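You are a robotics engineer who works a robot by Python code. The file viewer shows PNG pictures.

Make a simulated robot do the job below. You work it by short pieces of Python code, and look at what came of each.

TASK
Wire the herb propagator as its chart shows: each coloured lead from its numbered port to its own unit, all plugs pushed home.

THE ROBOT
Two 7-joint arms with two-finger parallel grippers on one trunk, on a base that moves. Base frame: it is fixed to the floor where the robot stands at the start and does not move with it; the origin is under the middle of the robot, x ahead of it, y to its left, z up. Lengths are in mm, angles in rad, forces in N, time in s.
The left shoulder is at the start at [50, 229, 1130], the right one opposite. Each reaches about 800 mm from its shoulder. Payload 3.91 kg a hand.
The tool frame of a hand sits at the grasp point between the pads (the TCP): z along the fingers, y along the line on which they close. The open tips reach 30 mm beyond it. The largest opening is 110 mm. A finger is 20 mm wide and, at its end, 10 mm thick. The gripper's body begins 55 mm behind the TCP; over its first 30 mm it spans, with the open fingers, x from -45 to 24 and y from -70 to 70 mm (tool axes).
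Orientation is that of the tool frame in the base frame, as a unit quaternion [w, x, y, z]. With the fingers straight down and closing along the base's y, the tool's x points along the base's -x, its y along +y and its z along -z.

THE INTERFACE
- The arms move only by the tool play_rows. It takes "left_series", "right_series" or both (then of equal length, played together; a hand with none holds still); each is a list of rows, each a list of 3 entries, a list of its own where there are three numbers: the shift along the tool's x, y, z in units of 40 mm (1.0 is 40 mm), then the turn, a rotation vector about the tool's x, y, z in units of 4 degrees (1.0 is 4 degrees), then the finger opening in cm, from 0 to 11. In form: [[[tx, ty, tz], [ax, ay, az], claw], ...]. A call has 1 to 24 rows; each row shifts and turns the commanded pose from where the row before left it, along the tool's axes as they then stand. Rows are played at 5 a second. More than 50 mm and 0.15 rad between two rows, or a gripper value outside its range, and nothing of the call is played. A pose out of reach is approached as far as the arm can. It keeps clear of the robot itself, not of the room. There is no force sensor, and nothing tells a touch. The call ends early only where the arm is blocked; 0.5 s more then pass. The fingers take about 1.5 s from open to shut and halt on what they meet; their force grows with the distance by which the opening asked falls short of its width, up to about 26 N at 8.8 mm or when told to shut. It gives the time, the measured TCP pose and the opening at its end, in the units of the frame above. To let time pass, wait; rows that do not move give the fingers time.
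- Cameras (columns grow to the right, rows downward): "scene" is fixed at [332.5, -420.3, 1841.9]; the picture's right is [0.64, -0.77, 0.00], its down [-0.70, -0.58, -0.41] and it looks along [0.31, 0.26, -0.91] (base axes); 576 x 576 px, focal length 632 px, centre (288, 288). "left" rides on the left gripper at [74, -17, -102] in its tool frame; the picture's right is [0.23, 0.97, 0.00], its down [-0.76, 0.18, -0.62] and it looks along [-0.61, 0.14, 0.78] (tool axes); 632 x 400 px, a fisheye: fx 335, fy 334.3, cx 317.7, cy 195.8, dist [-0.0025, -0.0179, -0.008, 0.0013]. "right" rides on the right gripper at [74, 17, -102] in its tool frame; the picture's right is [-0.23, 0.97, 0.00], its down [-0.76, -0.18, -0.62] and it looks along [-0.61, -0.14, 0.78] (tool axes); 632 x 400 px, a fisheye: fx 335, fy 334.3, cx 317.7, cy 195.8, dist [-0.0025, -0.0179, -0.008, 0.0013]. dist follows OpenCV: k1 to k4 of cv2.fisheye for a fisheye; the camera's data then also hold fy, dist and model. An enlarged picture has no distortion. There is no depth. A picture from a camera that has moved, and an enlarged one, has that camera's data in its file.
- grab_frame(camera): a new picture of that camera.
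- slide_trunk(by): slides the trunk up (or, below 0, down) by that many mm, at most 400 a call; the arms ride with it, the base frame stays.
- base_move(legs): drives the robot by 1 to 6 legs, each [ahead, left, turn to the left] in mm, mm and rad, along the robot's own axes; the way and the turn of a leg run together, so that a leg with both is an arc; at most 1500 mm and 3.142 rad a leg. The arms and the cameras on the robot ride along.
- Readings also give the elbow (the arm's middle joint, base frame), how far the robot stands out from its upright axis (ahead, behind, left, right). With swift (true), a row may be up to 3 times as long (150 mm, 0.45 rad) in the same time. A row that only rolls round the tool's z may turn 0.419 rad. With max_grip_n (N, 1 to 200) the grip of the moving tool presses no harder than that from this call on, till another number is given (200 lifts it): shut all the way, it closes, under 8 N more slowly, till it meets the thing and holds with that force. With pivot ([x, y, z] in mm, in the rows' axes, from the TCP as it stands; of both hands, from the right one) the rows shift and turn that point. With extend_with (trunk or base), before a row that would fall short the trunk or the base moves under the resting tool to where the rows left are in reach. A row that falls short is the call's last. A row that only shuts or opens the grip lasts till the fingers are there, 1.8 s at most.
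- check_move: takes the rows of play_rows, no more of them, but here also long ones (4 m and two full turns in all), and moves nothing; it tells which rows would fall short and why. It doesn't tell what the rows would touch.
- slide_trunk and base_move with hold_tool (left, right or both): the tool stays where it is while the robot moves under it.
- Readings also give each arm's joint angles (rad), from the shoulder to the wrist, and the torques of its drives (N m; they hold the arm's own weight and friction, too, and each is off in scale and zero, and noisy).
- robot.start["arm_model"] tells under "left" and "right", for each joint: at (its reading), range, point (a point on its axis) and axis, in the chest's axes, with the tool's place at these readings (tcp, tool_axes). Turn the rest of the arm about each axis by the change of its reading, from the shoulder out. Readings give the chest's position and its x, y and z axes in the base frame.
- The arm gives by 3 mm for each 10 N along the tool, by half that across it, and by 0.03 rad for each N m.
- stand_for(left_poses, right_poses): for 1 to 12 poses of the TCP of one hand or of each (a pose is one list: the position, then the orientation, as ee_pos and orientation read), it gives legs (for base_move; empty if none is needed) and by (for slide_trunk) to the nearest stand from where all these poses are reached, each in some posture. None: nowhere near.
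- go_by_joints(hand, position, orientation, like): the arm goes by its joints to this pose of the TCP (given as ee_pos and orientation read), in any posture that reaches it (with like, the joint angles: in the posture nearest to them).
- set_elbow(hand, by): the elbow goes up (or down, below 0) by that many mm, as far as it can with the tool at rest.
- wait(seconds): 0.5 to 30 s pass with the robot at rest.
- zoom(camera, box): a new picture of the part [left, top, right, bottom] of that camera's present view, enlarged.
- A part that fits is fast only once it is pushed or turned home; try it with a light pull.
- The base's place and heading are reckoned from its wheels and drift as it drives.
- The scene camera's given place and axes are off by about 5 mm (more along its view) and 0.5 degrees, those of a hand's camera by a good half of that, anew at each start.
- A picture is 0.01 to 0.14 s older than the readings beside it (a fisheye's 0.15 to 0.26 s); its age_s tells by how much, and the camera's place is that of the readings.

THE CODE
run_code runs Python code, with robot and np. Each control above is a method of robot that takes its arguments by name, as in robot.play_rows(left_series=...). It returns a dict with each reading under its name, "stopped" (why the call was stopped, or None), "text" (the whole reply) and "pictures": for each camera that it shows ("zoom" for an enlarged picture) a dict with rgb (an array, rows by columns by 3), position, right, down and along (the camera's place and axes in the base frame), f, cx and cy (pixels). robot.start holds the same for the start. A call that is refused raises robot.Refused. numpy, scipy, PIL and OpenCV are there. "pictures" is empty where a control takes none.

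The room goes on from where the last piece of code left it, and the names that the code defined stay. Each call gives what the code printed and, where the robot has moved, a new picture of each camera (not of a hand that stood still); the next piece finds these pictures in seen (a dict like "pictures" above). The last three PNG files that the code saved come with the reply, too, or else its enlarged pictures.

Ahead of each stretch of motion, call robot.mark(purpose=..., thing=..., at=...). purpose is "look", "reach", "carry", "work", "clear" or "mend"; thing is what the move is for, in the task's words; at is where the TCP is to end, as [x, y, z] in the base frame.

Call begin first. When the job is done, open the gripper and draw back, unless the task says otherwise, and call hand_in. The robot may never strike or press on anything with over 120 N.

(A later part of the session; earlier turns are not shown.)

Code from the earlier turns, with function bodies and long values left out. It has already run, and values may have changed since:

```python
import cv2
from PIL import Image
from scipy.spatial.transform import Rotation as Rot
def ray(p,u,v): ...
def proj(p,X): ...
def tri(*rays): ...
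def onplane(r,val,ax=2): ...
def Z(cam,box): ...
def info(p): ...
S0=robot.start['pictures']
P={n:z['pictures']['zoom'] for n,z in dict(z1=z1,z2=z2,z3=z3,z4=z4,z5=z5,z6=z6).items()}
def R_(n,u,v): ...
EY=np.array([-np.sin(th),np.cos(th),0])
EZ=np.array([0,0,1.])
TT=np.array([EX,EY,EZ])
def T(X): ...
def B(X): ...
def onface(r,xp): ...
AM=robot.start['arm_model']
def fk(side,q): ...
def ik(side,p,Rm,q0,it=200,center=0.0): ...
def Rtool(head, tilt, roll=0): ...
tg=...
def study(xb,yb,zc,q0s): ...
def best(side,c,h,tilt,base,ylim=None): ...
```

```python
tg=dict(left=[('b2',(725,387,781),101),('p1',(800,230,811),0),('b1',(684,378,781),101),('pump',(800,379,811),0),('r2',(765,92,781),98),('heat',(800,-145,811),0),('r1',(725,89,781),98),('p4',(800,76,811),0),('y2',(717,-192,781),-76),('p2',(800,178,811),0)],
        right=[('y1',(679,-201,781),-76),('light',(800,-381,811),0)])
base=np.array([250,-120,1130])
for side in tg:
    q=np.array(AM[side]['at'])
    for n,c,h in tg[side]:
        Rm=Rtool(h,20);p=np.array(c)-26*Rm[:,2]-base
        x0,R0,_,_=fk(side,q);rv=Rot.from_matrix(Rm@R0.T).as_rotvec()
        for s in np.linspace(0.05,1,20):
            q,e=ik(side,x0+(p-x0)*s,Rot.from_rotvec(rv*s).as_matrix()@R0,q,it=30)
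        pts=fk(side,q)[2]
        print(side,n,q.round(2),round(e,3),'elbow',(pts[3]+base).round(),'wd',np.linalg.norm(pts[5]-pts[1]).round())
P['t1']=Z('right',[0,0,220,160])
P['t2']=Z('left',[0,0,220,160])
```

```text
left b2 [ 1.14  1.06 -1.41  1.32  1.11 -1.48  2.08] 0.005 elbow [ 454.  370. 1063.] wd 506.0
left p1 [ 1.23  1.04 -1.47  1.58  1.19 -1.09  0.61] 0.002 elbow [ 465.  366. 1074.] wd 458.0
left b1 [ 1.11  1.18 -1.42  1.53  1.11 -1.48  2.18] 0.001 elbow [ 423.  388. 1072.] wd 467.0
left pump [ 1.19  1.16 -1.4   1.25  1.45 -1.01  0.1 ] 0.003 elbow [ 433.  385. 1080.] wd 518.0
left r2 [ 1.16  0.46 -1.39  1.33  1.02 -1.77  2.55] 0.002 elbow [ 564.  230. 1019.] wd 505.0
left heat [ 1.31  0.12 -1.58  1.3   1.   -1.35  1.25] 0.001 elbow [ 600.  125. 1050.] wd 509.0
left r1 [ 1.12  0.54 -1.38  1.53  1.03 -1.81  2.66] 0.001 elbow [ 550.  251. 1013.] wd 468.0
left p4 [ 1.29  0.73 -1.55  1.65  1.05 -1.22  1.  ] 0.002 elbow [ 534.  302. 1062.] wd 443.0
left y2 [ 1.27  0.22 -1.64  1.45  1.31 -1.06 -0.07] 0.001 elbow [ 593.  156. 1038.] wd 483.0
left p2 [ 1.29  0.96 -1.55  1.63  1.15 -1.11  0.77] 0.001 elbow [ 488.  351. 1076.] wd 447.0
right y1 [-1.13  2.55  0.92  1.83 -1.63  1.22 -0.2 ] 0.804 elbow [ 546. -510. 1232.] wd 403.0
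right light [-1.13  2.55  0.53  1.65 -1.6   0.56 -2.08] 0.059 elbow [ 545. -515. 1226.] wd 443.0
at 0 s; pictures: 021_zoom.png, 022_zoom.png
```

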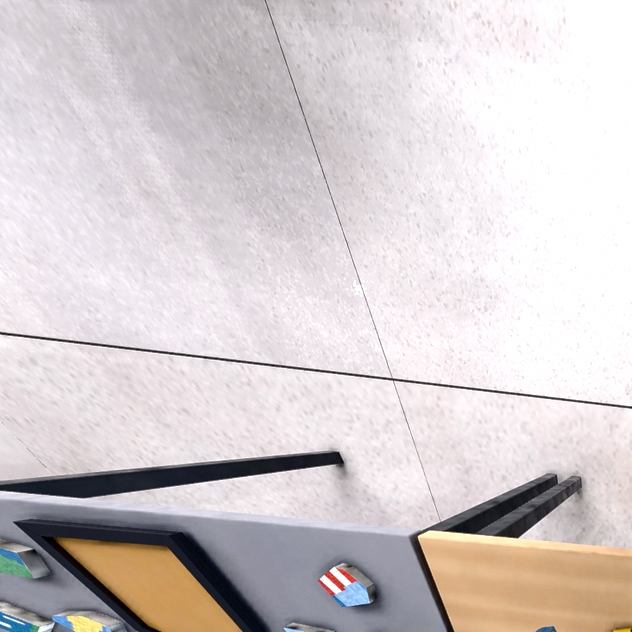

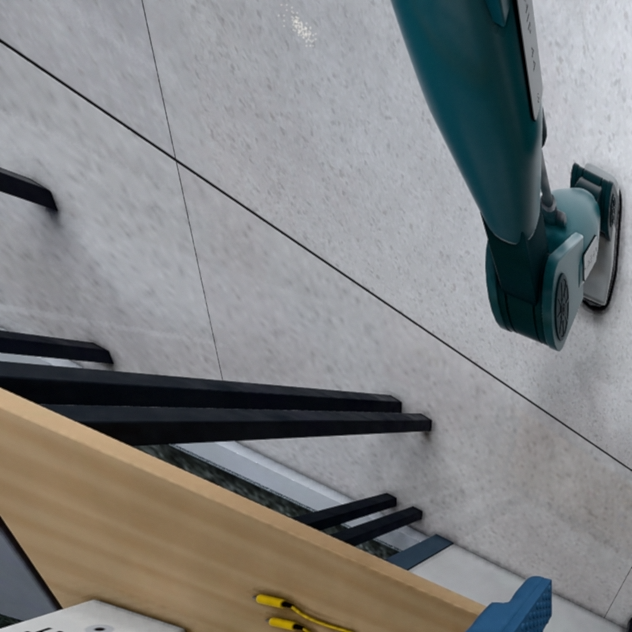

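```python
SOCK0=dict(pump=(819,379,811),p1=(819,230,811),p2=(819,178,811),p3=(819,127,811),p4=(819,76,811),heat=(819,-145,810),light=(819,-381,808))
SC={}
for n,c in SOCK0.items():
    u,v=proj(S0['scene'],B(c)); SC[n]=Z('scene',[int(u-30),int(v-30),int(u+30),int(v+30)])
for n,c in dict(b=(705,383,781),r=(745,90,781),y=(698,-196,781)).items():
    u,v=proj(S0['scene'],B(c)); SC[n]=Z('scene',[int(u-35),int(v-35),int(u+35),int(v+35)])
robot.mark(purpose='reach',thing='blue lead plug',at=[533,-194,1083])
r=robot.base_move(legs=[[0,-150,0],[187,-27,-0.314]])
print(r['text'])
Image.fromarray(np.vstack([np.hstack([cv2.resize(SC[n]['rgb'],(288,288)) for n in ns]) for ns in (['pump','p1','p2','p3','p4'],['heat','light','b','r','y'])])).save('m.png')
```

```text
time_s: 3.4
left_ee_pos: [525.9, -190.0, 1083.6]
left_orientation: [0.0, 0.159, 0.987, 0.0]
left_opening: 110.0
left_joint angles: [1.63, 0.623, -1.114, 2.117, 1.885, -1.958, 1.567]
left_joint torques: [11.25, -0.46, 4.62, -2.12, 0.02, 0.08, -0.03]
left_elbow: [592.6, 78.5, 1154.8]
right_ee_pos: [470.3, -602.9, 1107.1]
right_orientation: [0.0, 0.159, 0.987, 0.0]
right_opening: 110.1
right_joint angles: [-0.375, 2.358, 0.531, 1.85, -0.867, 1.403, -2.564]
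right_joint torques: [7.89, 5.03, 5.07, -3.35, 0.02, 0.05, -0.02]
right_elbow: [178.5, -665.5, 1335.0]
trunk travel left (down, up): [-350.0, 153.0]
robot x, y, heading: [175.7, -200.5, -0.319]
stands out: [455.0, 295.0, 464.0, 516.0]
chest position: [174.2, -201.5, 1130.0]
chest axes: [[0.9496, -0.3133, -0.0004], [0.3133, 0.9496, 0.0002], [0.0003, -0.0003, 1.0]]
at 3 s; pictures: scene, right, left, m.png
```

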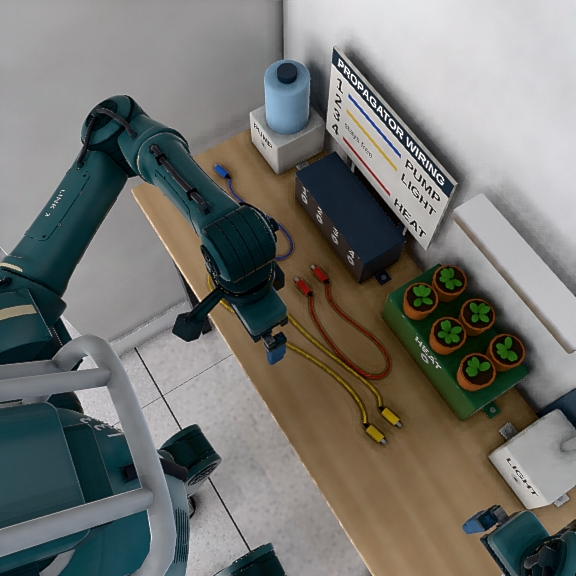

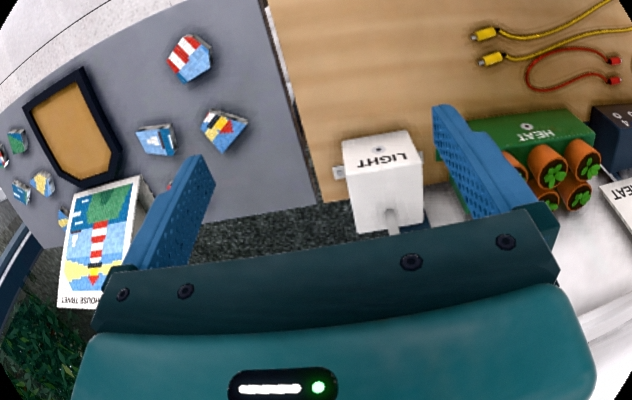

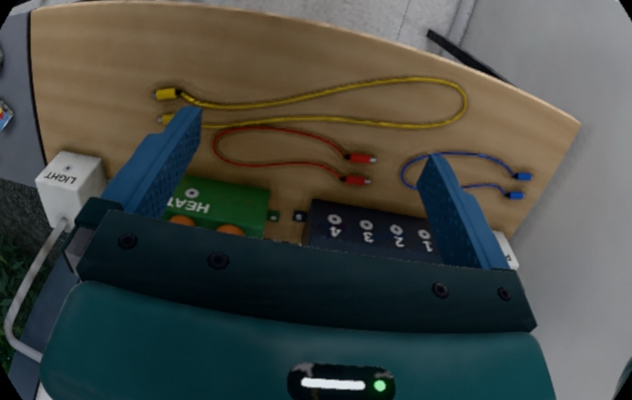

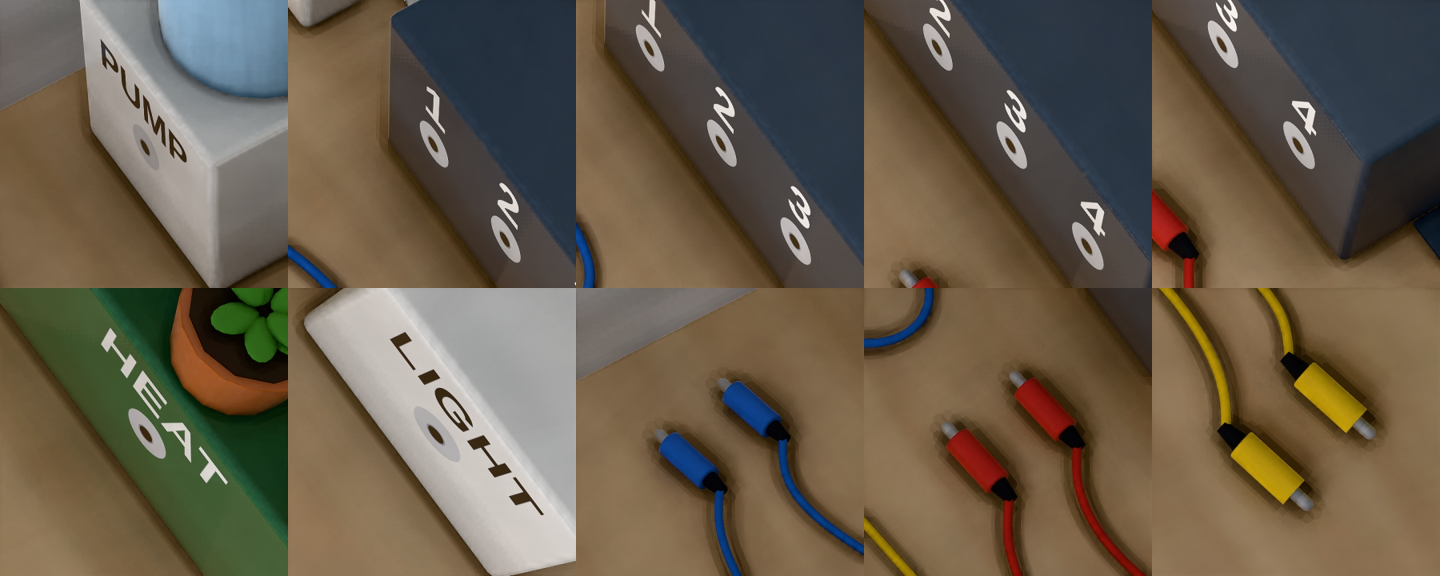

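```python
from scipy import ndimage as ndi
from scipy.optimize import least_squares
LAST=r
def pose(res,side):
    q=res[side+'_orientation'];return np.array(res[side+'_ee_pos'],float),Rot.from_quat([q[1],q[2],q[3],q[0]]).as_matrix()
def camR(p):
    M=np.array([p['right'],p['down'],p['along']]).T;U,_,V=np.linalg.svd(M);return U@V
CAL=dict(left=np.zeros(6),right=np.zeros(6),scene=np.zeros(6))
def corr(p,cam,c=None):
    c=CAL[cam] if c is None else c
    M=camR(p);M2=M@Rot.from_rotvec(c[3:]).as_matrix();q=dict(p)
    q.update(position=np.array(p['position'])+M@c[:3],right=M2[:,0],down=M2[:,1],along=M2[:,2]);return q
def zoom_at(cam,X,full,half=28):
    u,v=proj(corr(full,cam),X);H,W=full['rgb'].shape[:2]
    if not(8<u<W-8 and 8<v<H-8):return None
    l=int(np.clip(u-half,0,W-2*half));t=int(np.clip(v-half,0,H-2*half))
    return Z(cam,[l,t,l+2*half,t+2*half])
def find_hole(p,X,cam,search=7.0):
    pc=corr(p,cam);g=p['rgb'].astype(float).min(2)
    # rectify the face round the socket, 10 px per mm
    n=200;s=np.arange(-n,n+1)/10.
    YY,ZZ=np.meshgrid(s,s);W=X+YY[...,None]*EY+ZZ[...,None]*EZ
    d=W-pc['position'];c=d@camR(pc);u=pc['cx']+pc['f']*c[...,0]/c[...,2];v=pc['cy']+pc['f']*c[...,1]/c[...,2]
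    im=cv2.remap(g.astype(np.float32),u.astype(np.float32),v.astype(np.float32),cv2.INTER_LINEAR,borderMode=cv2.BORDER_REPLICATE)
    k=np.arange(-80,81)/10.;rr=np.hypot(*np.meshgrid(k,k));tp=(rr>3.4).astype(np.float32);tp=cv2.GaussianBlur(tp,(0,0),3)
    m=cv2.matchTemplate(im,tp,cv2.TM_CCOEFF_NORMED);o=n-80
    yy,xx=np.indices(m.shape);m2=np.where(np.hypot(yy-o,xx-o)<search*10,m,-1);iy,ix=np.unravel_index(m2.argmax(),m.shape)
    cy,cx=iy+80,ix+80
    for _ in range(2):
        yy,xx=np.indices(im.shape);rr=np.hypot(yy-cy,xx-cx)/10;hi=np.median(im[(rr>5.5)&(rr<8)]);lo=np.median(im[rr<1.5])
        w=np.clip(((hi-im)/(hi-lo+1e-6)-0.3)/0.4,0,1)*(rr<5.5);cy=(w*yy).sum()/w.sum();cx=(w*xx).sum()/w.sum()
    Xh=X+(cx-n)/10*EY+(cy-n)/10*EZ
    return proj(pc,Xh),float(m2.max()),np.sqrt(w.sum()/np.pi)/5
OBS=[];PT={n:B(c) for n,c in SOCK0.items()}
def mont(ims,fn='m.png',sz=316,cols=5):
    ims=[cv2.resize(i,(sz,sz),interpolation=cv2.INTER_AREA) for i in ims]
    cols=min(cols,len(ims))
    while len(ims)%cols:ims.append(np.zeros((sz,sz,3),np.uint8))
    Image.fromarray(np.vstack([np.hstack(ims[i:i+cols]) for i in range(0,len(ims),cols)])).save(fn)
def lite(p):return {a:b for a,b in p.items() if a!='rgb'}
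def see_socks(cam,names,tag,pics=None,search=10,half=28,minsc=0.75):
    full=robot.grab_frame(camera=cam)['pictures'][cam] if pics is None else None;ims=[]
    for n in names:
        p=pics[n] if pics else zoom_at(cam,PT[n],full,half)
        if p is None:continue
        uv,sc,dia=find_hole(p,PT[n],cam,search)
        im=p['rgb'].copy();cv2.drawMarker(im,tuple(int(round(a)) for a in uv),(0,255,0) if sc>minsc else (255,0,0),cv2.MARKER_CROSS,60,1);cv2.putText(im,n,(10,40),0,1.3,(255,255,0),2);ims.append(im)
        print(tag,cam,n,uv.round(1),round(sc,2),round(dia,1),'pred',proj(corr(p,cam),PT[n]).round(1))
        if sc>minsc:OBS.append(dict(tag=tag,cam=cam,name=n,p=lite(p),uv=uv))
    return ims
ims=see_socks('scene',list(SOCK0),'s',pics=SC)
ims+=see_socks('left',['p1','p2','p3','p4','heat','light'],'L0',search=12)
ims+=see_socks('right',['heat','light','p4'],'R0',search=12)
mont(ims,cols=6,sz=260)
```

```text
s scene pump [289.7 294.6] 0.99 6.9 pred [291.6 295.9]
s scene p1 [289.7 288.4] 0.93 6.9 pred [291.5 287.9]
s scene p2 [289.2 286.7] 0.93 6.9 pred [292.8 287.9]
s scene p3 [292.9 290.5] 0.93 6.9 pred [295.7 290. ]
s scene p4 [291.5 290.7] 0.93 6.9 pred [293.4 288.3]
s scene heat [291.3 291.5] 0.93 6.9 pred [294.4 290.7]
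s scene light [295.1 292.8] 0.99 6.9 pred [296.8 293.7]
L0 left p1 [278.  303.3] 0.96 6.8 pred [311.4 313.6]
L0 left p2 [283.  301.2] 0.95 6.8 pred [314.3 312.4]
L0 left p3 [280.  302.9] 0.96 6.9 pred [313.4 315.6]
L0 left p4 [277.5 302. ] 0.96 6.9 pred [313.2 316.2]
L0 left heat [285.2 303. ] 0.96 6.9 pred [325.6 320. ]
L0 left light [318.1 316.4] 0.99 6.9 pred [363.6 331.8]
R0 right heat [294.1 321.3] 0.95 6.9 pred [292.  334.9]
R0 right light [301.8 305. ] 0.99 7.0 pred [310.9 321.7]
R0 right p4 [388.7 323.4] 0.93 6.9 pred [388.6 326.5]
at 3 s; pictures: m.png
```

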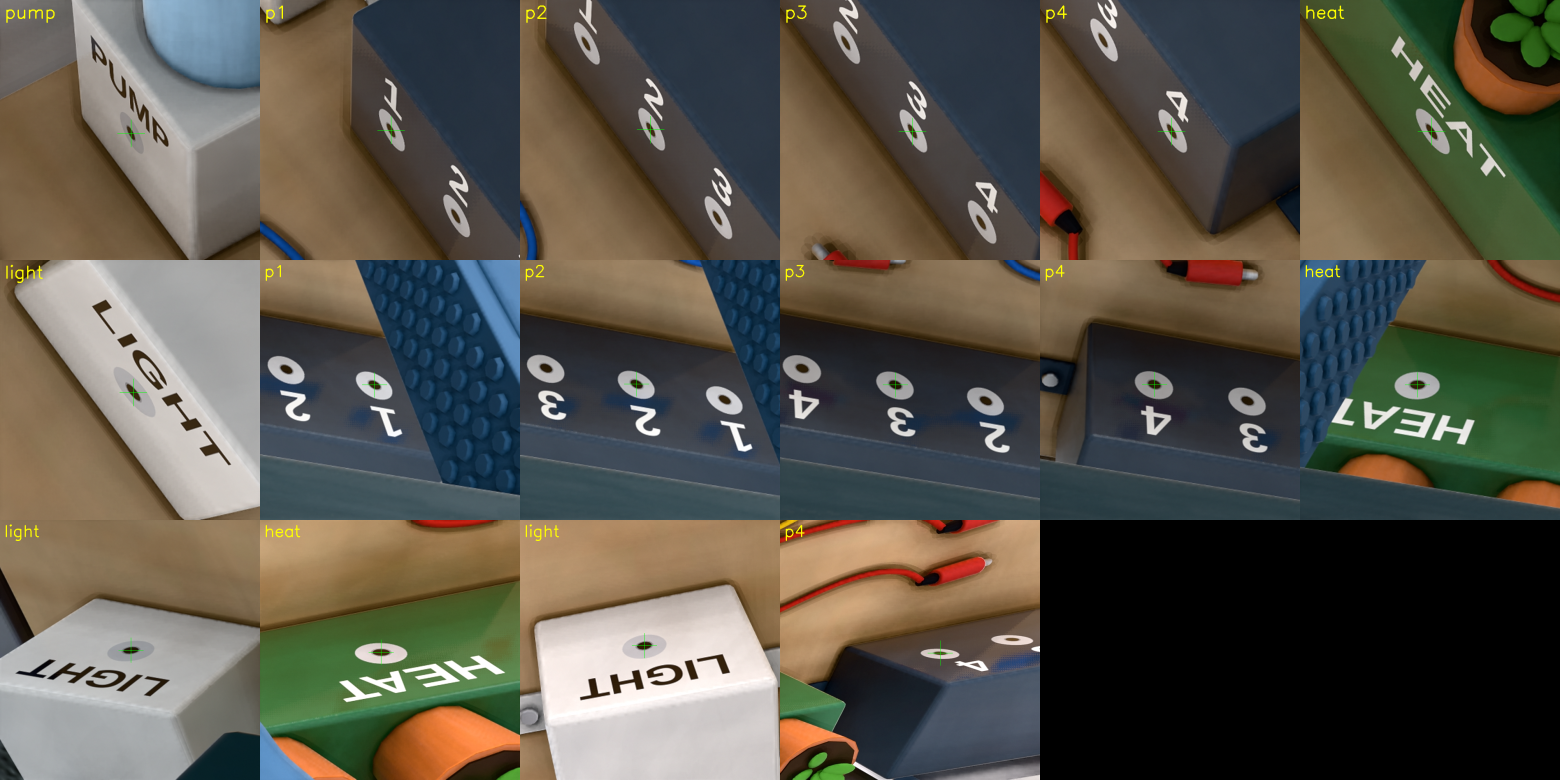

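```python
def cscore(rgb,col):
    a=rgb.astype(np.float32)+4;R,G,Bl=a[...,0],a[...,1],a[...,2]
    if col=='r':return (R-G)/(R+G),0.42
    if col=='b':return (Bl-R)/(Bl+R),0.25
    if col=='y':return (np.minimum(R,G)-Bl)/(np.minimum(R,G)+Bl),0.5
PH=np.arange(36)*np.pi/18;DIRS=np.c_[np.cos(PH),np.sin(PH)]
GEO=dict(r=6.4,L=30.,bev=0.7)
def cyl(c,a,geo=None):
    g=geo or GEO;a=a/np.linalg.norm(a);u=np.cross(a,[0.01,0.3,1]);u/=np.linalg.norm(u);v=np.cross(a,u);t=np.arange(72)*np.pi/36
    ring=np.outer(np.cos(t),u)+np.outer(np.sin(t),v)
    return np.vstack([c+s*a*l+ring*rr for s in(-1,1) for l,rr in((g['L']/2,g['r']-g['bev']),(g['L']/2-g['bev'],g['r']))])
def projN(p,X):
    c=(X-p['position'])@camR(p);return np.c_[p['cx']+p['f']*c[:,0]/c[:,2],p['cy']+p['f']*c[:,1]/c[:,2]]
def hv(h):return np.array([np.cos(h),np.sin(h),0])
def find_plug(p,c,a,cam,col,thr=None):
    pc=corr(p,cam);s,t0=cscore(p['rgb'],col);thr=thr or t0
    v=p['rgb'].max(2);m=(cv2.GaussianBlur(s,(0,0),0.7)>thr)&(v>35)
    px=pc['f']/((c-pc['position'])@pc['along']);k=int(px*5.5)|1
    op=cv2.morphologyEx(m.astype(np.uint8),cv2.MORPH_OPEN,cv2.getStructuringElement(cv2.MORPH_ELLIPSE,(k,k)))
    lab,n=ndi.label(op);uv=proj(pc,c)
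    if n==0:return None
    cs=np.array(ndi.center_of_mass(op,lab,range(1,n+1)))[:,::-1];i=np.linalg.norm(cs-uv,axis=1).argmin()+1
    k2=int(px*3)|1;mm=m&(cv2.dilate((lab==i).astype(np.uint8),np.ones((k2,k2),np.uint8))>0)
    l2,n2=ndi.label(mm);mm=l2==np.bincount(l2[lab==i]).argmax()
    ys,xs=np.nonzero(mm);pts=np.c_[xs,ys]
    return (pts@DIRS.T).max(0)+0.4,cv2.convexHull(pts.astype(np.int32))
PL={n:np.r_[B(c)[:2],np.radians(h-18)] for n,c,h in [('b1',(684,378,0),101),('b2',(725,387,0),101),('r1',(725,89,0),98),('r2',(765,92,0),98),('y1',(679,-201,0),-76),('y2',(717,-192,0),-76)]}
ZP=[780.]
def plc(n):return np.r_[PL[n][:2],ZP[0]],hv(PL[n][2])
POBS=[];KEEP={}
def see_plugs(cam,names,tag,pics=None,half=28,thr=None):
    full=robot.grab_frame(camera=cam)['pictures'][cam] if pics is None else None;ims=[]
    for n in names:
        c,a=plc(n);p=pics[n[0]] if pics else zoom_at(cam,c,full,half)
        if p is None:continue
        KEEP[tag,n]=p
        f=find_plug(p,c,a,cam,n[0],thr);im=p['rgb'].copy()
        if f:
            cv2.polylines(im,[f[1]],True,(0,255,0),1);POBS.append(dict(tag=tag,cam=cam,name=n,p=lite(p),h=f[0]))
        cv2.polylines(im,[cv2.convexHull(projN(corr(p,cam),cyl(c,a)).round().astype(np.int32))],True,(255,255,255),1)
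        cv2.putText(im,n,(10,40),0,1.3,(255,255,0),2);ims.append(im)
    return ims
ims=see_plugs('scene',list(PL),'s',pics=SC)
ims+=see_plugs('left',['b1','b2','r1','r2','y1'],'L0')
ims+=see_plugs('right',['y1','y2'],'R0')
mont(ims,cols=5,sz=316)
```

```text
at 3 s; pictures: m.png
```

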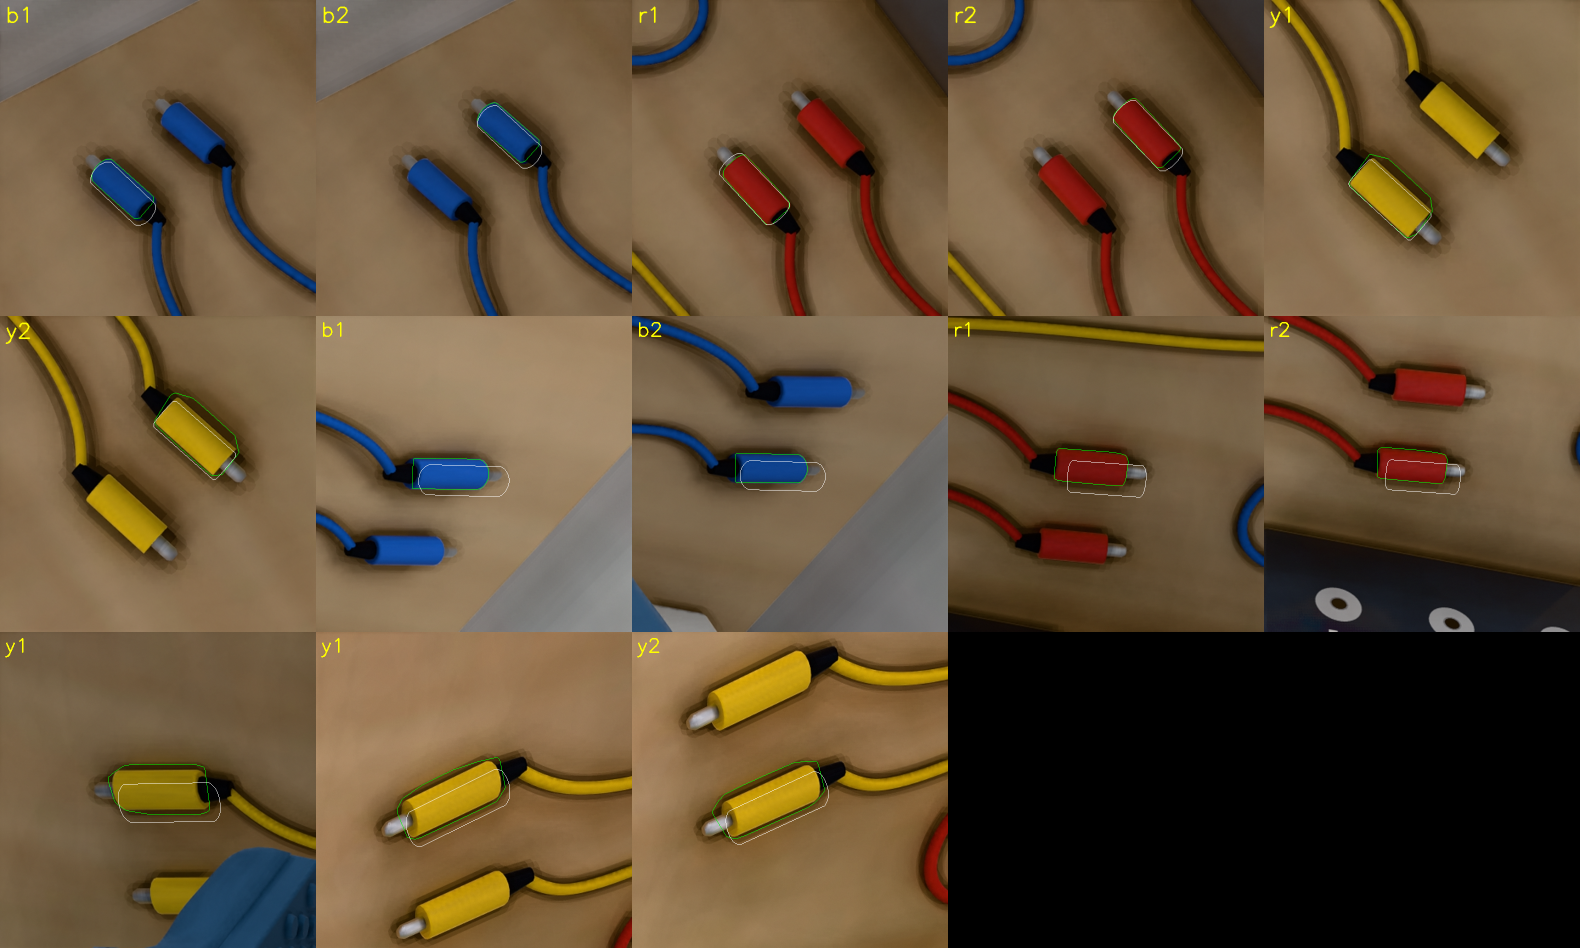

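```python
def cdiff(rgb,col):
    a=rgb.astype(np.float32);R,G,Bl=a[...,0],a[...,1],a[...,2]
    return dict(r=R-1.3*G,b=Bl-R,y=G-1.5*Bl)[col]
def plug_mask(p,c,cam,col,frac=None):
    pc=corr(p,cam);s=cv2.GaussianBlur(cdiff(p['rgb'],col),(0,0),0.8);uv=proj(pc,c)
    px=pc['f']/((c-pc['position'])@pc['along']);yy,xx=np.indices(s.shape);near=np.hypot(xx-uv[0],yy-uv[1])<px*18
    hi=np.percentile(s[near],92);m=s>hi*(frac or dict(r=0.4,b=0.35,y=0.5)[col])
    k=int(px*5.5)|1
    op=cv2.morphologyEx(m.astype(np.uint8),cv2.MORPH_OPEN,cv2.getStructuringElement(cv2.MORPH_ELLIPSE,(k,k)))
    lab,n=ndi.label(op)
    if n==0:return None
    cs=np.array(ndi.center_of_mass(op,lab,range(1,n+1)))[:,::-1];i=np.linalg.norm(cs-uv,axis=1).argmin()+1
    k2=int(px*2.5)|1;mm=m&(cv2.dilate((lab==i).astype(np.uint8),np.ones((k2,k2),np.uint8))>0)
    l2,n2=ndi.label(mm);return l2==np.bincount(l2[lab==i]).argmax()
def find_plug(p,c,a,cam,col,thr=None):
    mm=plug_mask(p,c,cam,col,thr)
    if mm is None:return None
    ys,xs=np.nonzero(mm);pts=np.c_[xs,ys]
    return (pts@DIRS.T).max(0)+0.4,cv2.convexHull(pts.astype(np.int32))
POBS=[]
ims=see_plugs('scene',list(PL),'s',pics=SC)
ims+=see_plugs('left',['b1','b2','r1','r2','y1'],'L0')
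ims+=see_plugs('right',['y1','y2'],'R0')
mont(ims,cols=5,sz=316)
VIEW={}
def bundle(verbose=True,fitgeo=False,vs=(0.4,0.0012)):
    tags=sorted({o['tag'] for o in OBS+POBS if o['cam']!='scene'});sn=list(PT);pn=list(PL);cams=['left','right','scene']
    x0=np.r_[np.concatenate([CAL[c] for c in cams]),np.concatenate([PT[n] for n in sn]),np.concatenate([PL[n] for n in pn]),ZP[0],GEO['r'],GEO['L'],np.concatenate([VIEW.get(t,np.zeros(6)) for t in tags])]
    def un(x):
        i=18;cal={c:x[6*k:6*k+6] for k,c in enumerate(cams)};pt={n:x[i+3*k:i+3*k+3] for k,n in enumerate(sn)};i+=3*len(sn)
        pl={n:x[i+3*k:i+3*k+3] for k,n in enumerate(pn)};i+=3*len(pn);zp=x[i];g=dict(GEO,r=x[i+1],L=x[i+2]);i+=3
        return cal,pt,pl,zp,g,{t:x[i+6*k:i+6*k+6] for k,t in enumerate(tags)}
    PL0={n:PL[n].copy() for n in pn};PT0={n:PT[n].copy() for n in sn}
    def res(x,rep=False):
        cal,pt,pl,zp,g,vw=un(x);out=[]
        for o in OBS:
            p=corr(o['p'],o['cam'],cal[o['cam']]+vw.get(o['tag'],0));e=(proj(p,pt[o['name']])-o['uv'])/p['f']*2000;out.append(e/0.8)
            if rep and np.abs(e).max()>1.5:print('res',o['tag'],o['name'],e.round(1))
        for o in POBS:
            p=corr(o['p'],o['cam'],cal[o['cam']]+vw.get(o['tag'],0));q=pl[o['name']];c=np.r_[q[:2],zp]
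            e=((projN(p,cyl(c,hv(q[2]),g))@DIRS.T).max(0)-o['h'])/p['f']*np.linalg.norm(c-p['position']);out.append(e/1.0)
            if rep and np.abs(e).max()>1:print('pres',o['tag'],o['name'],e.std().round(2),np.abs(e).max().round(1))
        for c in cams:out.append(cal[c]/(np.r_[[10]*3,[0.015]*3] if c=='scene' else np.r_[[3]*3,[0.005]*3]))
        for t in tags:out.append(vw[t]/np.r_[[vs[0]]*3,[vs[1]]*3])
        for n in pn:out.append((pl[n]-PL0[n])/[100,100,3])
        for n in sn:out.append((pt[n]-PT0[n])/100)
        # sockets share one height and lie in one face plane (weakly)
        zs=np.array([pt[n][2] for n in sn]);out.append((zs-zs.mean())/1.0)
        out.append([(g['r']-6.4)/0.5,(g['L']-30)/1.])
        return np.concatenate(out)
    s=least_squares(res,x0,loss='soft_l1',x_scale='jac',max_nfev=25)
    cal,pt,pl,zp,g,vw=un(s.x);CAL.update(cal);PT.update(pt);PL.update(pl);ZP[0]=zp;GEO.update(g);VIEW.update(vw)
    if verbose:
        res(s.x,True);print('cost',s.cost.round(1))
        for c in cams:print(c,CAL[c][:3],np.degrees(CAL[c][3:]))
        for n in sn:print(n,T(PT[n]).round(1))
        for n in pn:print(n,T(np.r_[PL[n][:2],zp]).round(1),round(np.degrees(PL[n][2])+18,1))
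        print(GEO)
        for t in tags:print(t,vw[t][:3].round(2),(vw[t][3:]*1000).round(1))
import time;t=time.time();bundle();print(time.time()-t)
```

```text
pres s b1 0.26 1.0
pres s b2 0.25 1.2
pres L0 b1 0.85 3.6
pres L0 b2 0.78 3.4
pres L0 y1 0.47 1.6
cost 47.9
left [ 0.545  1.975 -2.524] [0.059 0.067 0.193]
right [ 0.02  -1.377  1.575] [-0.039  0.214 -0.006]
scene [5.707 8.82  7.163] [ 0.175 -0.269  0.463]
pump [814.2 366.7 819. ]
p1 [812.9 218.8 819.4]
p2 [812.4 168.1 819.4]
p3 [811.9 117.4 819.3]
p4 [811.6  66.9 819. ]
heat [ 809.5 -150.   818.8]
light [ 807.8 -381.4  818.1]
b1 [684.  374.  780.9] 101.1
b2 [724.3 382.8 780.9] 101.1
r1 [722.   83.  780.9] 96.6
r2 [761.3  87.5 780.9] 96.2
y1 [ 674.6 -203.1  780.9] -76.6
y2 [ 712.8 -194.   780.9] -76.9
{'r': np.float64(6.418280062963007), 'L': np.float64(27.599684720270094), 'bev': 0.7}
L0 [ 0.01  0.03 -0.03] [0.1 0.1 0.2]
R0 [ 0.   -0.02  0.02] [-0.   0.2 -0. ]
12.697661876678467
at 3 s; pictures: m.png
```

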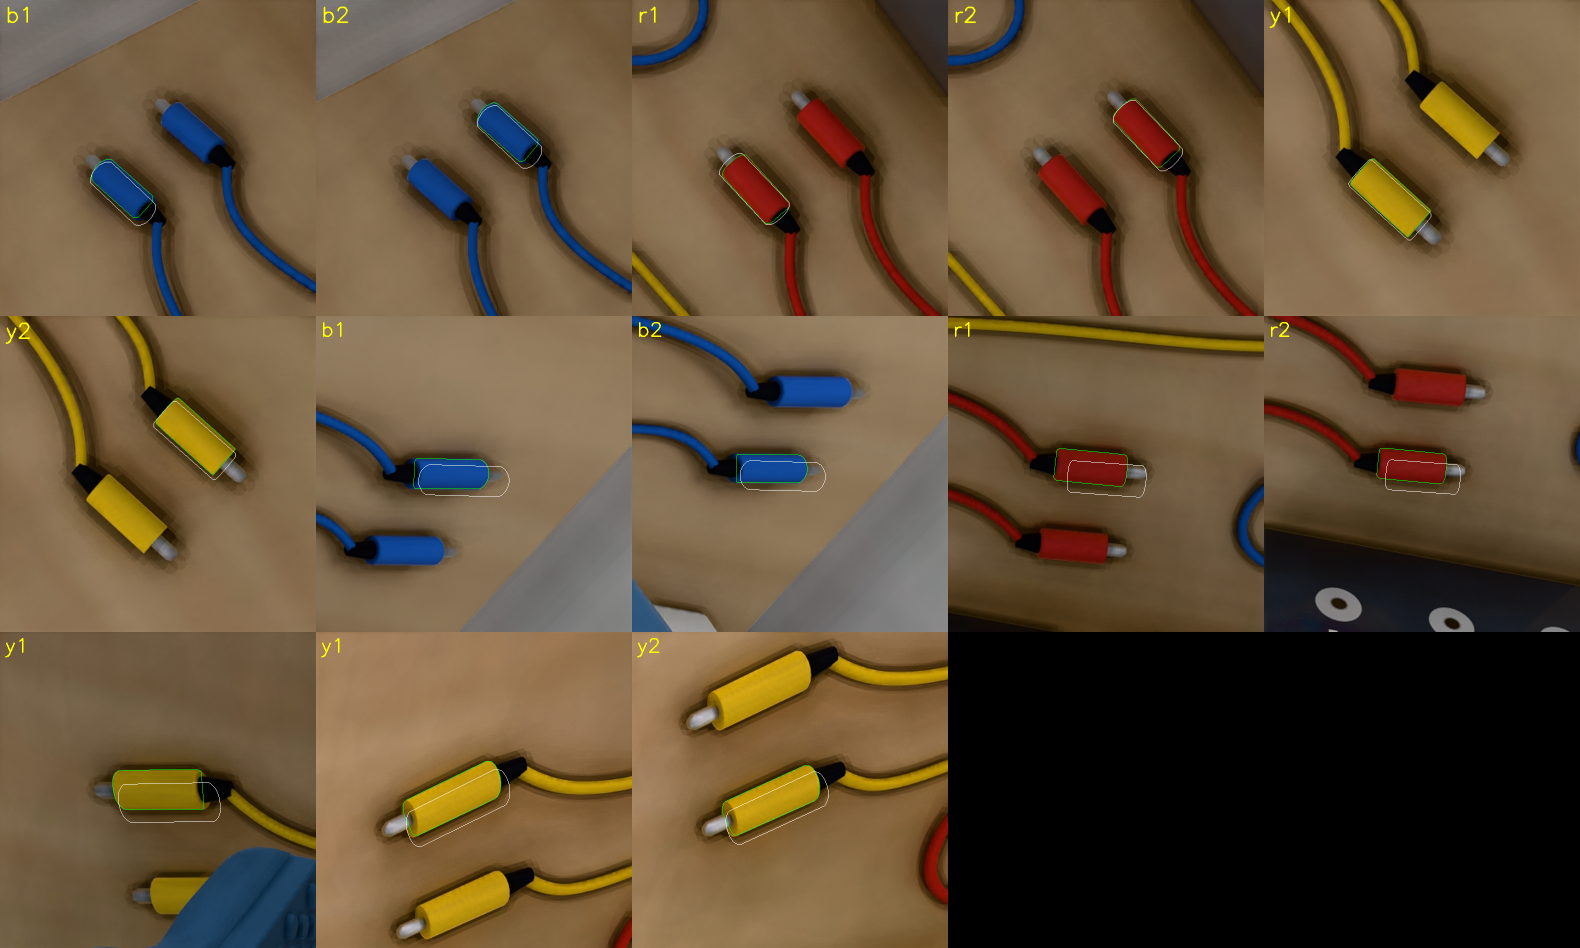

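```python
for o in list(POBS):
    if o['tag']=='L0' and o['name'] in('b1','b2'):POBS.remove(o)
P['g1']=Z('scene',[160,190,340,370])
P['pot']=Z('left',[150,175,280,255])
P['pot2']=Z('right',[490,110,620,220])
```

```text
at 3 s; pictures: 064_zoom.png, 065_zoom.png, 066_zoom.png
```

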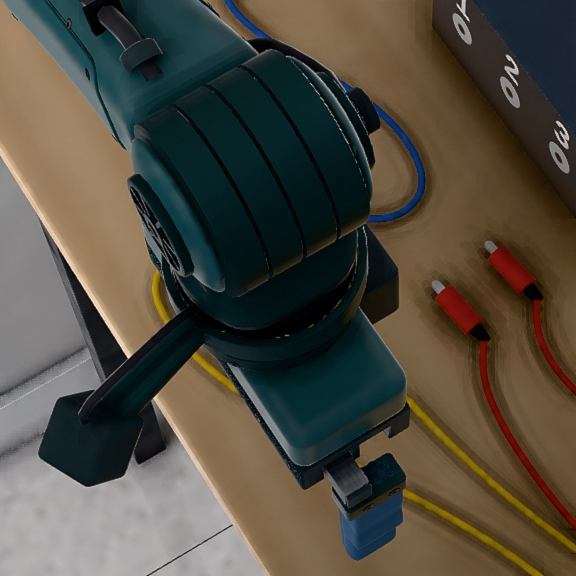

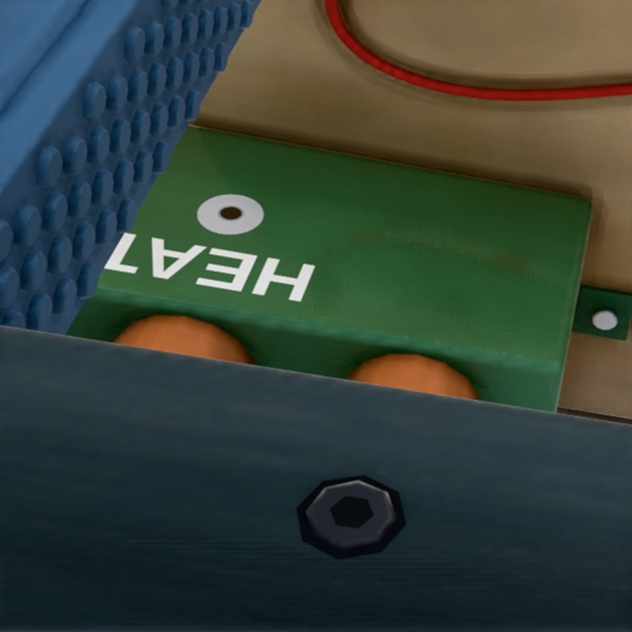

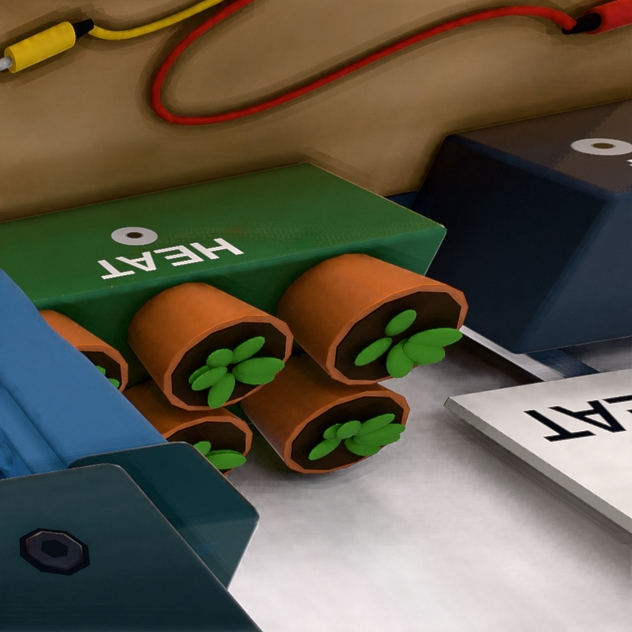

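```python
def RC(n,cam,u,v):return ray(corr(P[n],cam),u,v)
X,e=tri(RC('z4','scene',297,223),RC('pot2','right',227,365));print('pot rim centre',T(X),e,'rim front',T(onplane(RC('z4','scene',257,256),X[2])))
from scipy.spatial.transform import Slerp
from scipy.interpolate import PchipInterpolator
CMD={s:pose(LAST,s) for s in('left','right')};OPEN=dict(left=110.,right=110.)
def RT(head,tilt,roll=0):return TT.T@Rtool(head,tilt,roll)
def angles(R):
    M=TT@R@np.array([[-1,0,0],[0,1,0],[0,0,-1.]]);h,ro,t=Rot.from_matrix(M).as_euler('ZXY',degrees=True);return np.array([h,-t,ro])
def path(side,wps,opening=None,step=36,astep=0.11,nmin=2,ease=True):
    # wps: list of (position, R); a smooth curve through them from the commanded pose
    p0,R0=CMD[side];ps=np.array([p0]+[w[0] for w in wps]);An=np.array([angles(R0)]+[angles(w[1]) for w in wps])
    An[:,0]=np.degrees(np.unwrap(np.radians(An[:,0])))
    d=np.maximum(np.linalg.norm(np.diff(ps,axis=0),axis=1)/step,np.radians(np.linalg.norm(np.diff(An,axis=0),axis=1))/astep)+1e-6
    s=np.r_[0,np.cumsum(d)];f=PchipInterpolator(s,np.c_[ps,An]);n=max(nmin,int(np.ceil(s[-1]))+(1 if ease else 0))
    while True:
        w=np.ones(n)
        if ease and n>2:w[0]=0.6;w[-1]=0.4
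        if ease and n>5:w[-2]=0.8
        v=f(np.cumsum(w)/w.sum()*s[-1]);out=[(a[:3],RT(*a[3:])) for a in v]
        rows=torows(side,out,opening)
        if all(np.linalg.norm(r[0])*40<48 and np.radians(np.linalg.norm(r[1])*4)<0.145 for r in rows):return out,rows
        n+=1
def torows(side,poses,opening=None):
    p,R=CMD[side];rows=[];o0=OPEN[side];o1=o0 if opening is None else opening
    for i,(q,Q) in enumerate(poses):
        o=o0+(o1-o0)*min(1,(i+1)/max(1,len(poses)*0.6))
        rows.append([(R.T@(q-p)/40).tolist(),(np.degrees(Rot.from_matrix(R.T@Q).as_rotvec())/4).tolist(),float(o/10)]);p,R=q,Q
    return rows
def play(side,poses,rows,**kw):
    global LAST
    for i in range(0,len(rows),24):
        LAST=robot.play_rows(**{side+'_series':rows[i:i+24]},**kw)
        if LAST['stopped']:break
    OPEN[side]=rows[-1][2]*10;p,R=pose(LAST,side)
    if LAST['stopped']:print('STOPPED',LAST['text']);CMD[side]=(p,R)
    else:CMD[side]=poses[-1]
    report(side);return LAST
def report(side):
    p,R=pose(LAST,side)
    print(side,'t',LAST['time_s'],'tcp',T(p).round(1),'ang',angles(R).round(2),'err',T(p-CMD[side][0]).round(2),np.degrees(Rot.from_matrix(R@CMD[side][1].T).as_rotvec()).round(2),'open',LAST[side+'_opening'])
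    print('   q',LAST[side+'_joint angles'],'elbow',T(LAST[side+'_elbow']).round(),'tau',LAST[side+'_joint torques'],'chest',T(LAST['chest position']).round(1))
def move(side,wps,opening=None,kw={},**k):
    poses,rows=path(side,wps,opening,**k);return play(side,poses,rows,**kw)
def check(side,wps,opening=None,**k):
    poses,rows=path(side,wps,opening,**k);print(len(rows),robot.check_move(**{side+'_series':rows[:24]})['text'])
def grasp_pose(n,tilt,back=2.,clear=1.3,roll=0):
    c,a=plc(n);R=RT(np.degrees(PL[n][2])+18,tilt,roll);t=np.radians(tilt)
    h=10*np.sin(t)+30*np.cos(t)-(GEO['r']-clear)   # TCP height over the plug's axis
    g=np.array([0,0,h/np.cos(t)])
    return c-a*back-R@g,R
gp,gR=grasp_pose('b2',16)
w1=(B([665,215,985]),RT(45,12))
check('left',[w1,(gp-gR[:,2]*70,gR),(gp,gR)],34)
robot.mark(purpose='reach',thing='blue lead plug',at=gp.tolist())
move('left',[w1],opening=70);
```

```text
pot rim centre [ 833.854 -151.928  906.503] [0.3, 0.3] rim front [ 805.416 -154.71   906.503]
20 every row is in reach
left t 6.5 tcp [663.3 214.  985.8] ang [45.1  11.83  0.1 ] err [-1.65 -1.04  0.8 ] [0.01 0.19 0.11] open 69.7
   q [1.597, 1.218, -1.466, 1.962, 1.421, -1.681, 1.513] elbow [ 405.  376. 1135.] tau [9.64, -0.8, 5.9, -0.47, -0.21, 0.06, 0.04] chest [ 228.2 -137.6 1129.8]
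at 7 s; pictures: scene, left
```

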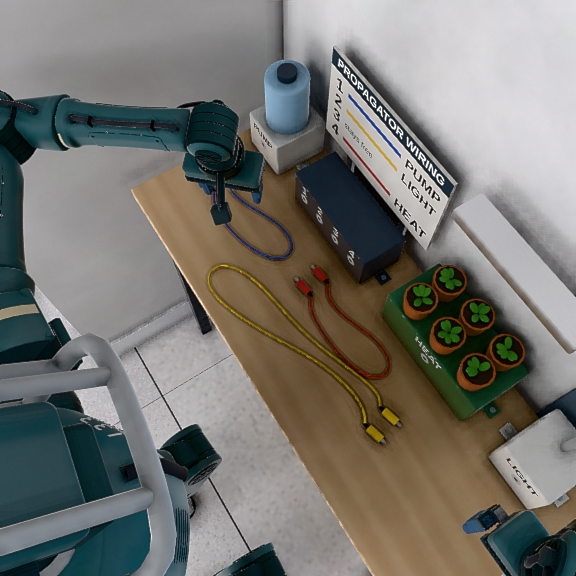

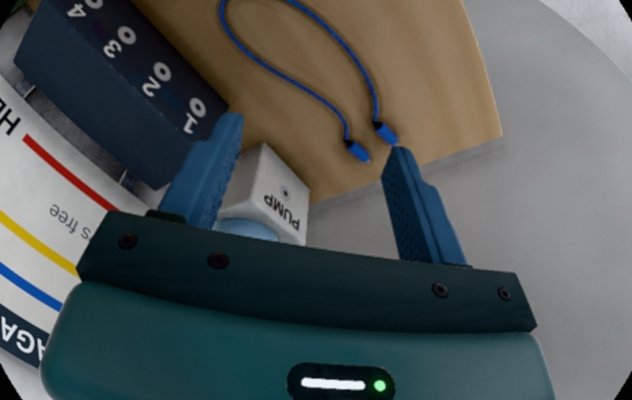

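```python
def refresh(side):
    global LAST
    g=robot.grab_frame(camera=side)
    if side+'_ee_pos' in g:LAST=g
    return g
g=robot.grab_frame(camera='left');print(g['text'],[k for k in g])
print(info(g['pictures']['left']),info(seen['left']))
ims=see_socks('left',['pump','p1','p2','p3'],'L1',half=40)
ims+=see_plugs('left',['b1','b2'],'L1',half=35)
mont(ims,cols=3,sz=400)
bundle()
```

```text
taken ['stopped', 'text', 'taken', 'pictures']
{'position': array([ 624.6,  -59.7, 1070.8]), 'right': array([-0.641,  0.766, -0.043]), 'down': array([0.471, 0.437, 0.766]), 'along': array([ 0.606,  0.471, -0.641]), 'f': 335.0, 'cx': 317.7, 'cy': 195.8, 'fy': 334.3, 'dist': array([-0.003, -0.018, -0.008,  0.001]), 'model': 'fisheye', 'age_s': 0.193} {'position': array([ 624.6,  -59.7, 1070.8]), 'right': array([-0.641,  0.766, -0.043]), 'down': array([0.471, 0.437, 0.766]), 'along': array([ 0.606,  0.471, -0.641]), 'f': 335.0, 'cx': 317.7, 'cy': 195.8, 'fy': 334.3, 'dist': array([-0.003, -0.018, -0.008,  0.001]), 'model': 'fisheye', 'age_s': 0.193}
L1 left pump [326.2 313.1] 0.99 6.9 pred [321.6 317.6]
L1 left p1 [352.7 336.5] 0.95 6.8 pred [348.6 343.3]
L1 left p2 [361.5 349.4] 0.95 6.8 pred [360.7 357.1]
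L1 left p3 [369.5 339.3] 0.95 6.7 pred [370.6 347. ]
pres s b1 0.25 1.1
pres s b2 0.25 1.3
pres L0 y1 0.47 1.7
pres L1 b1 0.38 1.6
pres L1 b2 0.33 1.6
cost 27.3
left [ 0.247 -0.051 -3.222] [-0.073 -0.058  0.077]
right [-0.471 -1.051  0.475] [-0.027  0.221 -0.117]
scene [4.97  5.756 8.547] [-0.079 -0.251  0.407]
pump [811.2 362.2 821.2]
p1 [810.2 215.9 821. ]
p2 [809.6 165.3 821.2]
p3 [809.3 115.1 821.2]
p4 [809.3  64.9 820.7]
heat [ 807.7 -151.2  820.6]
light [ 806.1 -381.9  820.4]
b1 [681.6 370.  782.7] 101.9
b2 [721.7 378.7 782.7] 101.6
r1 [720.   80.7 782.7] 96.7
r2 [759.1  85.2 782.7] 96.3
y1 [ 673.2 -204.2  782.7] -76.5
y2 [ 711.3 -195.1  782.7] -76.8
{'r': np.float64(6.41360001880203), 'L': np.float64(27.613474355957408), 'bev': 0.7}
L0 [ 0.04  0.02 -0.05] [ 0.  -0.  -0.1]
L1 [-0.04 -0.03  0.02] [-0.1 -0.   0.2]
R0 [-0.01 -0.02  0.01] [-0.   0.2 -0.1]
at 7 s; pictures: m.png
```

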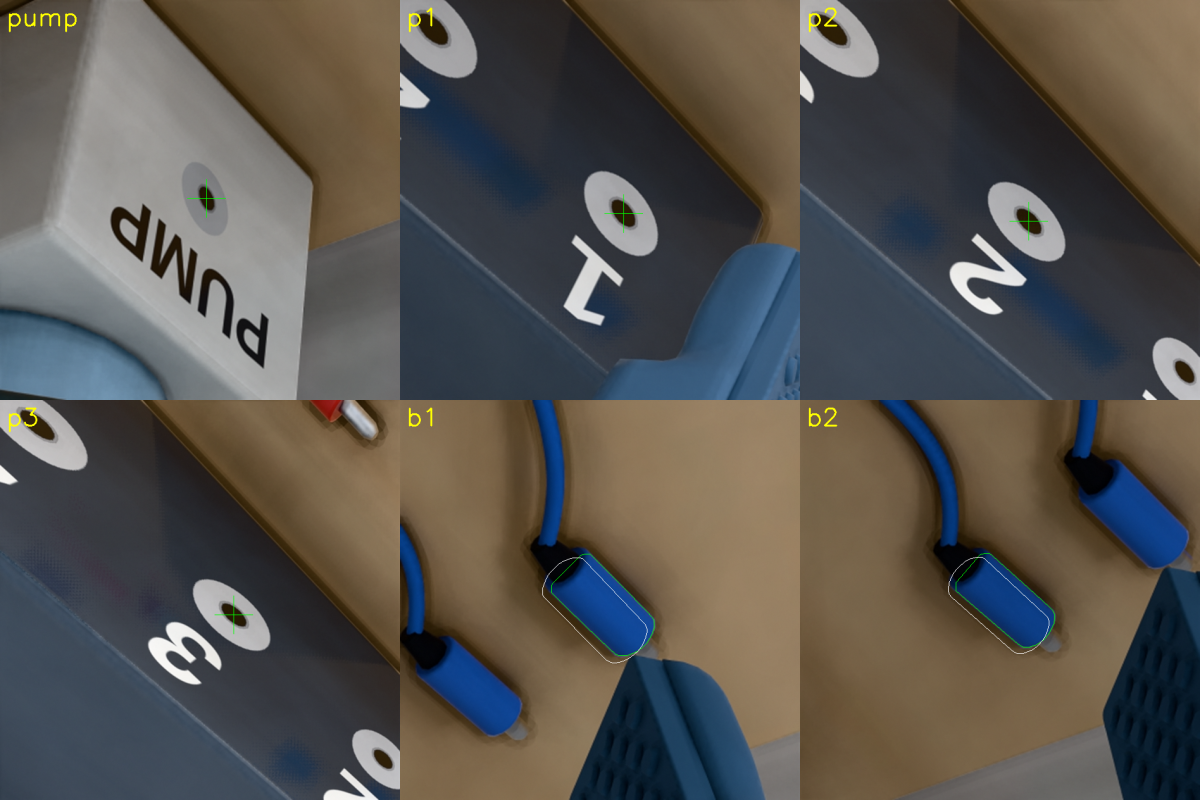

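```python
def toolcam(p,side,res=None):
    # the picture's camera in the tool frame (nominal mount)
    x,R=pose(res or LAST,side);q=dict(p)
    q.update(position=R.T@(np.array(p['position'])-x),right=R.T@p['right'],down=R.T@p['down'],along=R.T@p['along']);return q
fl=g['pictures']['left'];tc=toolcam(fl,'left');print(info(tc))
ims=[]
for s,nm in((-1,'fa'),(1,'fb')):
    u,v=proj(tc,[0,s*35,30]);P[nm]=Z('left',[int(u-35),int(v-35),int(u+35),int(v+35)]);q=corr(toolcam(P[nm],'left'),'left');im=P[nm]['rgb'].copy()
    for x in(-10,10):
        uv=proj(q,[x,s*34.85,30]);print(nm,x,uv);cv2.circle(im,tuple(int(round(a)) for a in uv),3,(255,0,0),1)
    Image.fromarray(im).save(nm+'.png')
```

```text
{'position': array([  71.597,  -18.672, -101.878]), 'right': array([ 0.226,  0.974, -0.002]), 'down': array([-0.762,  0.176, -0.623]), 'along': array([-0.606,  0.142,  0.782]), 'f': 335.0, 'cx': 317.7, 'cy': 195.8, 'fy': 334.3, 'dist': array([-0.003, -0.018, -0.008,  0.001]), 'model': 'fisheye', 'age_s': 0.193}
fa -10 [333.56  478.078]
fa 10 [362.801 193.902]
fb -10 [244.019 449.611]
fb 10 [352.627 199.727]
at 7 s; pictures: fa.png, fb.png
```

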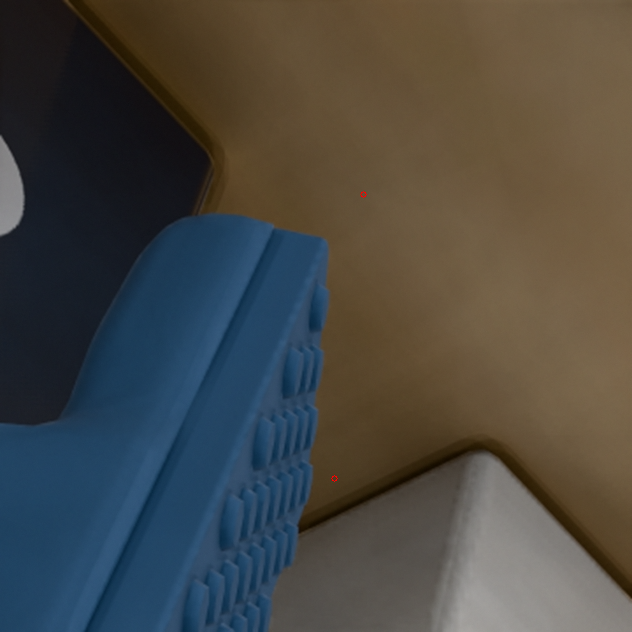

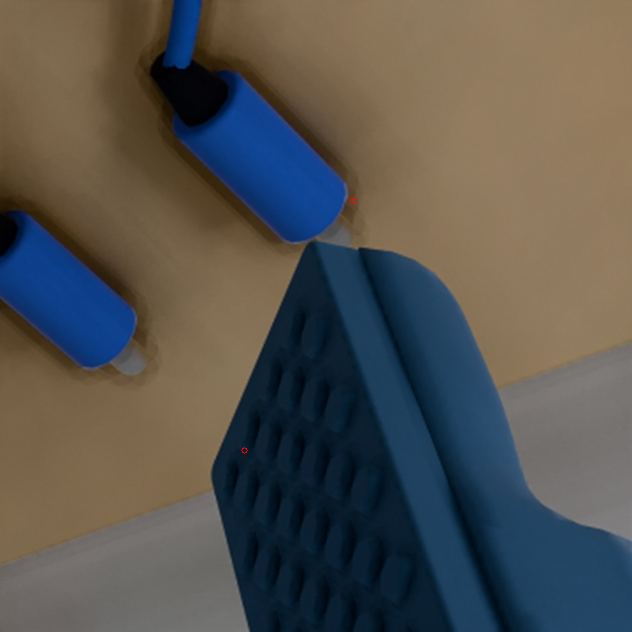

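```python
for nm,res,p in(('start',robot.start,S0['left']),('base',r,[o for o in OBS if o['tag']=='L0'][0]['p']),('now',LAST,fl)):
    print(nm,toolcam(p,'left',res)['position'],toolcam(p,'left',res)['along'])
for nm,res,p in(('start',robot.start,S0['right']),('base',r,[o for o in OBS if o['tag']=='R0'][0]['p'])):
    print(nm,toolcam(p,'right',res)['position'],toolcam(p,'right',res)['along'])
def fkpose(res,side):
    x,R,_,_=fk(side,res[side+'_joint angles']);C=np.array(res['chest axes']).T
    return np.array(res['chest position'])+C@x,C@R
print(T(fkpose(LAST,'left')[0]))
w=robot.wait(seconds=0.5);LAST=w;report('left');print(toolcam(fl,'left',w)['position'])
print(T(fkpose(LAST,'left')[0]))
print(info(robot.grab_frame(camera='left')['pictures']['left']))
```

```text
start [  73.6  -18.9 -103.6] [-0.607  0.141  0.782]
base [  72.425  -17.637 -102.6  ] [-0.607  0.143  0.782]
now [  71.597  -18.672 -101.878] [-0.606  0.142  0.782]
start [  71.904   16.5   -101.756] [-0.608 -0.141  0.781]
base [  71.462   16.071 -104.2  ] [-0.609 -0.14   0.781]
[664.506 213.502 985.11 ]
left t 7.0 tcp [663.3 214.  985.7] ang [45.1  11.83  0.1 ] err [-1.65 -1.04  0.7 ] [0.01 0.19 0.11] open 69.7
   q [1.597, 1.218, -1.466, 1.962, 1.421, -1.681, 1.513] elbow [ 405.  376. 1135.] tau [9.78, -1.0, 5.81, -0.91, -0.15, 0.17, -0.02] chest [ 228.2 -137.6 1129.8]
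[  71.576  -18.672 -101.976]
[664.506 213.502 985.11 ]
{'position': array([ 624.6,  -59.7, 1070.8]), 'right': array([-0.641,  0.766, -0.043]), 'down': array([0.471, 0.437, 0.766]), 'along': array([ 0.606,  0.471, -0.641]), 'f': 335.0, 'cx': 317.7, 'cy': 195.8, 'fy': 334.3, 'dist': array([-0.003, -0.018, -0.008,  0.001]), 'model': 'fisheye', 'age_s': 0.201}
at 7 s; pictures: scene
```

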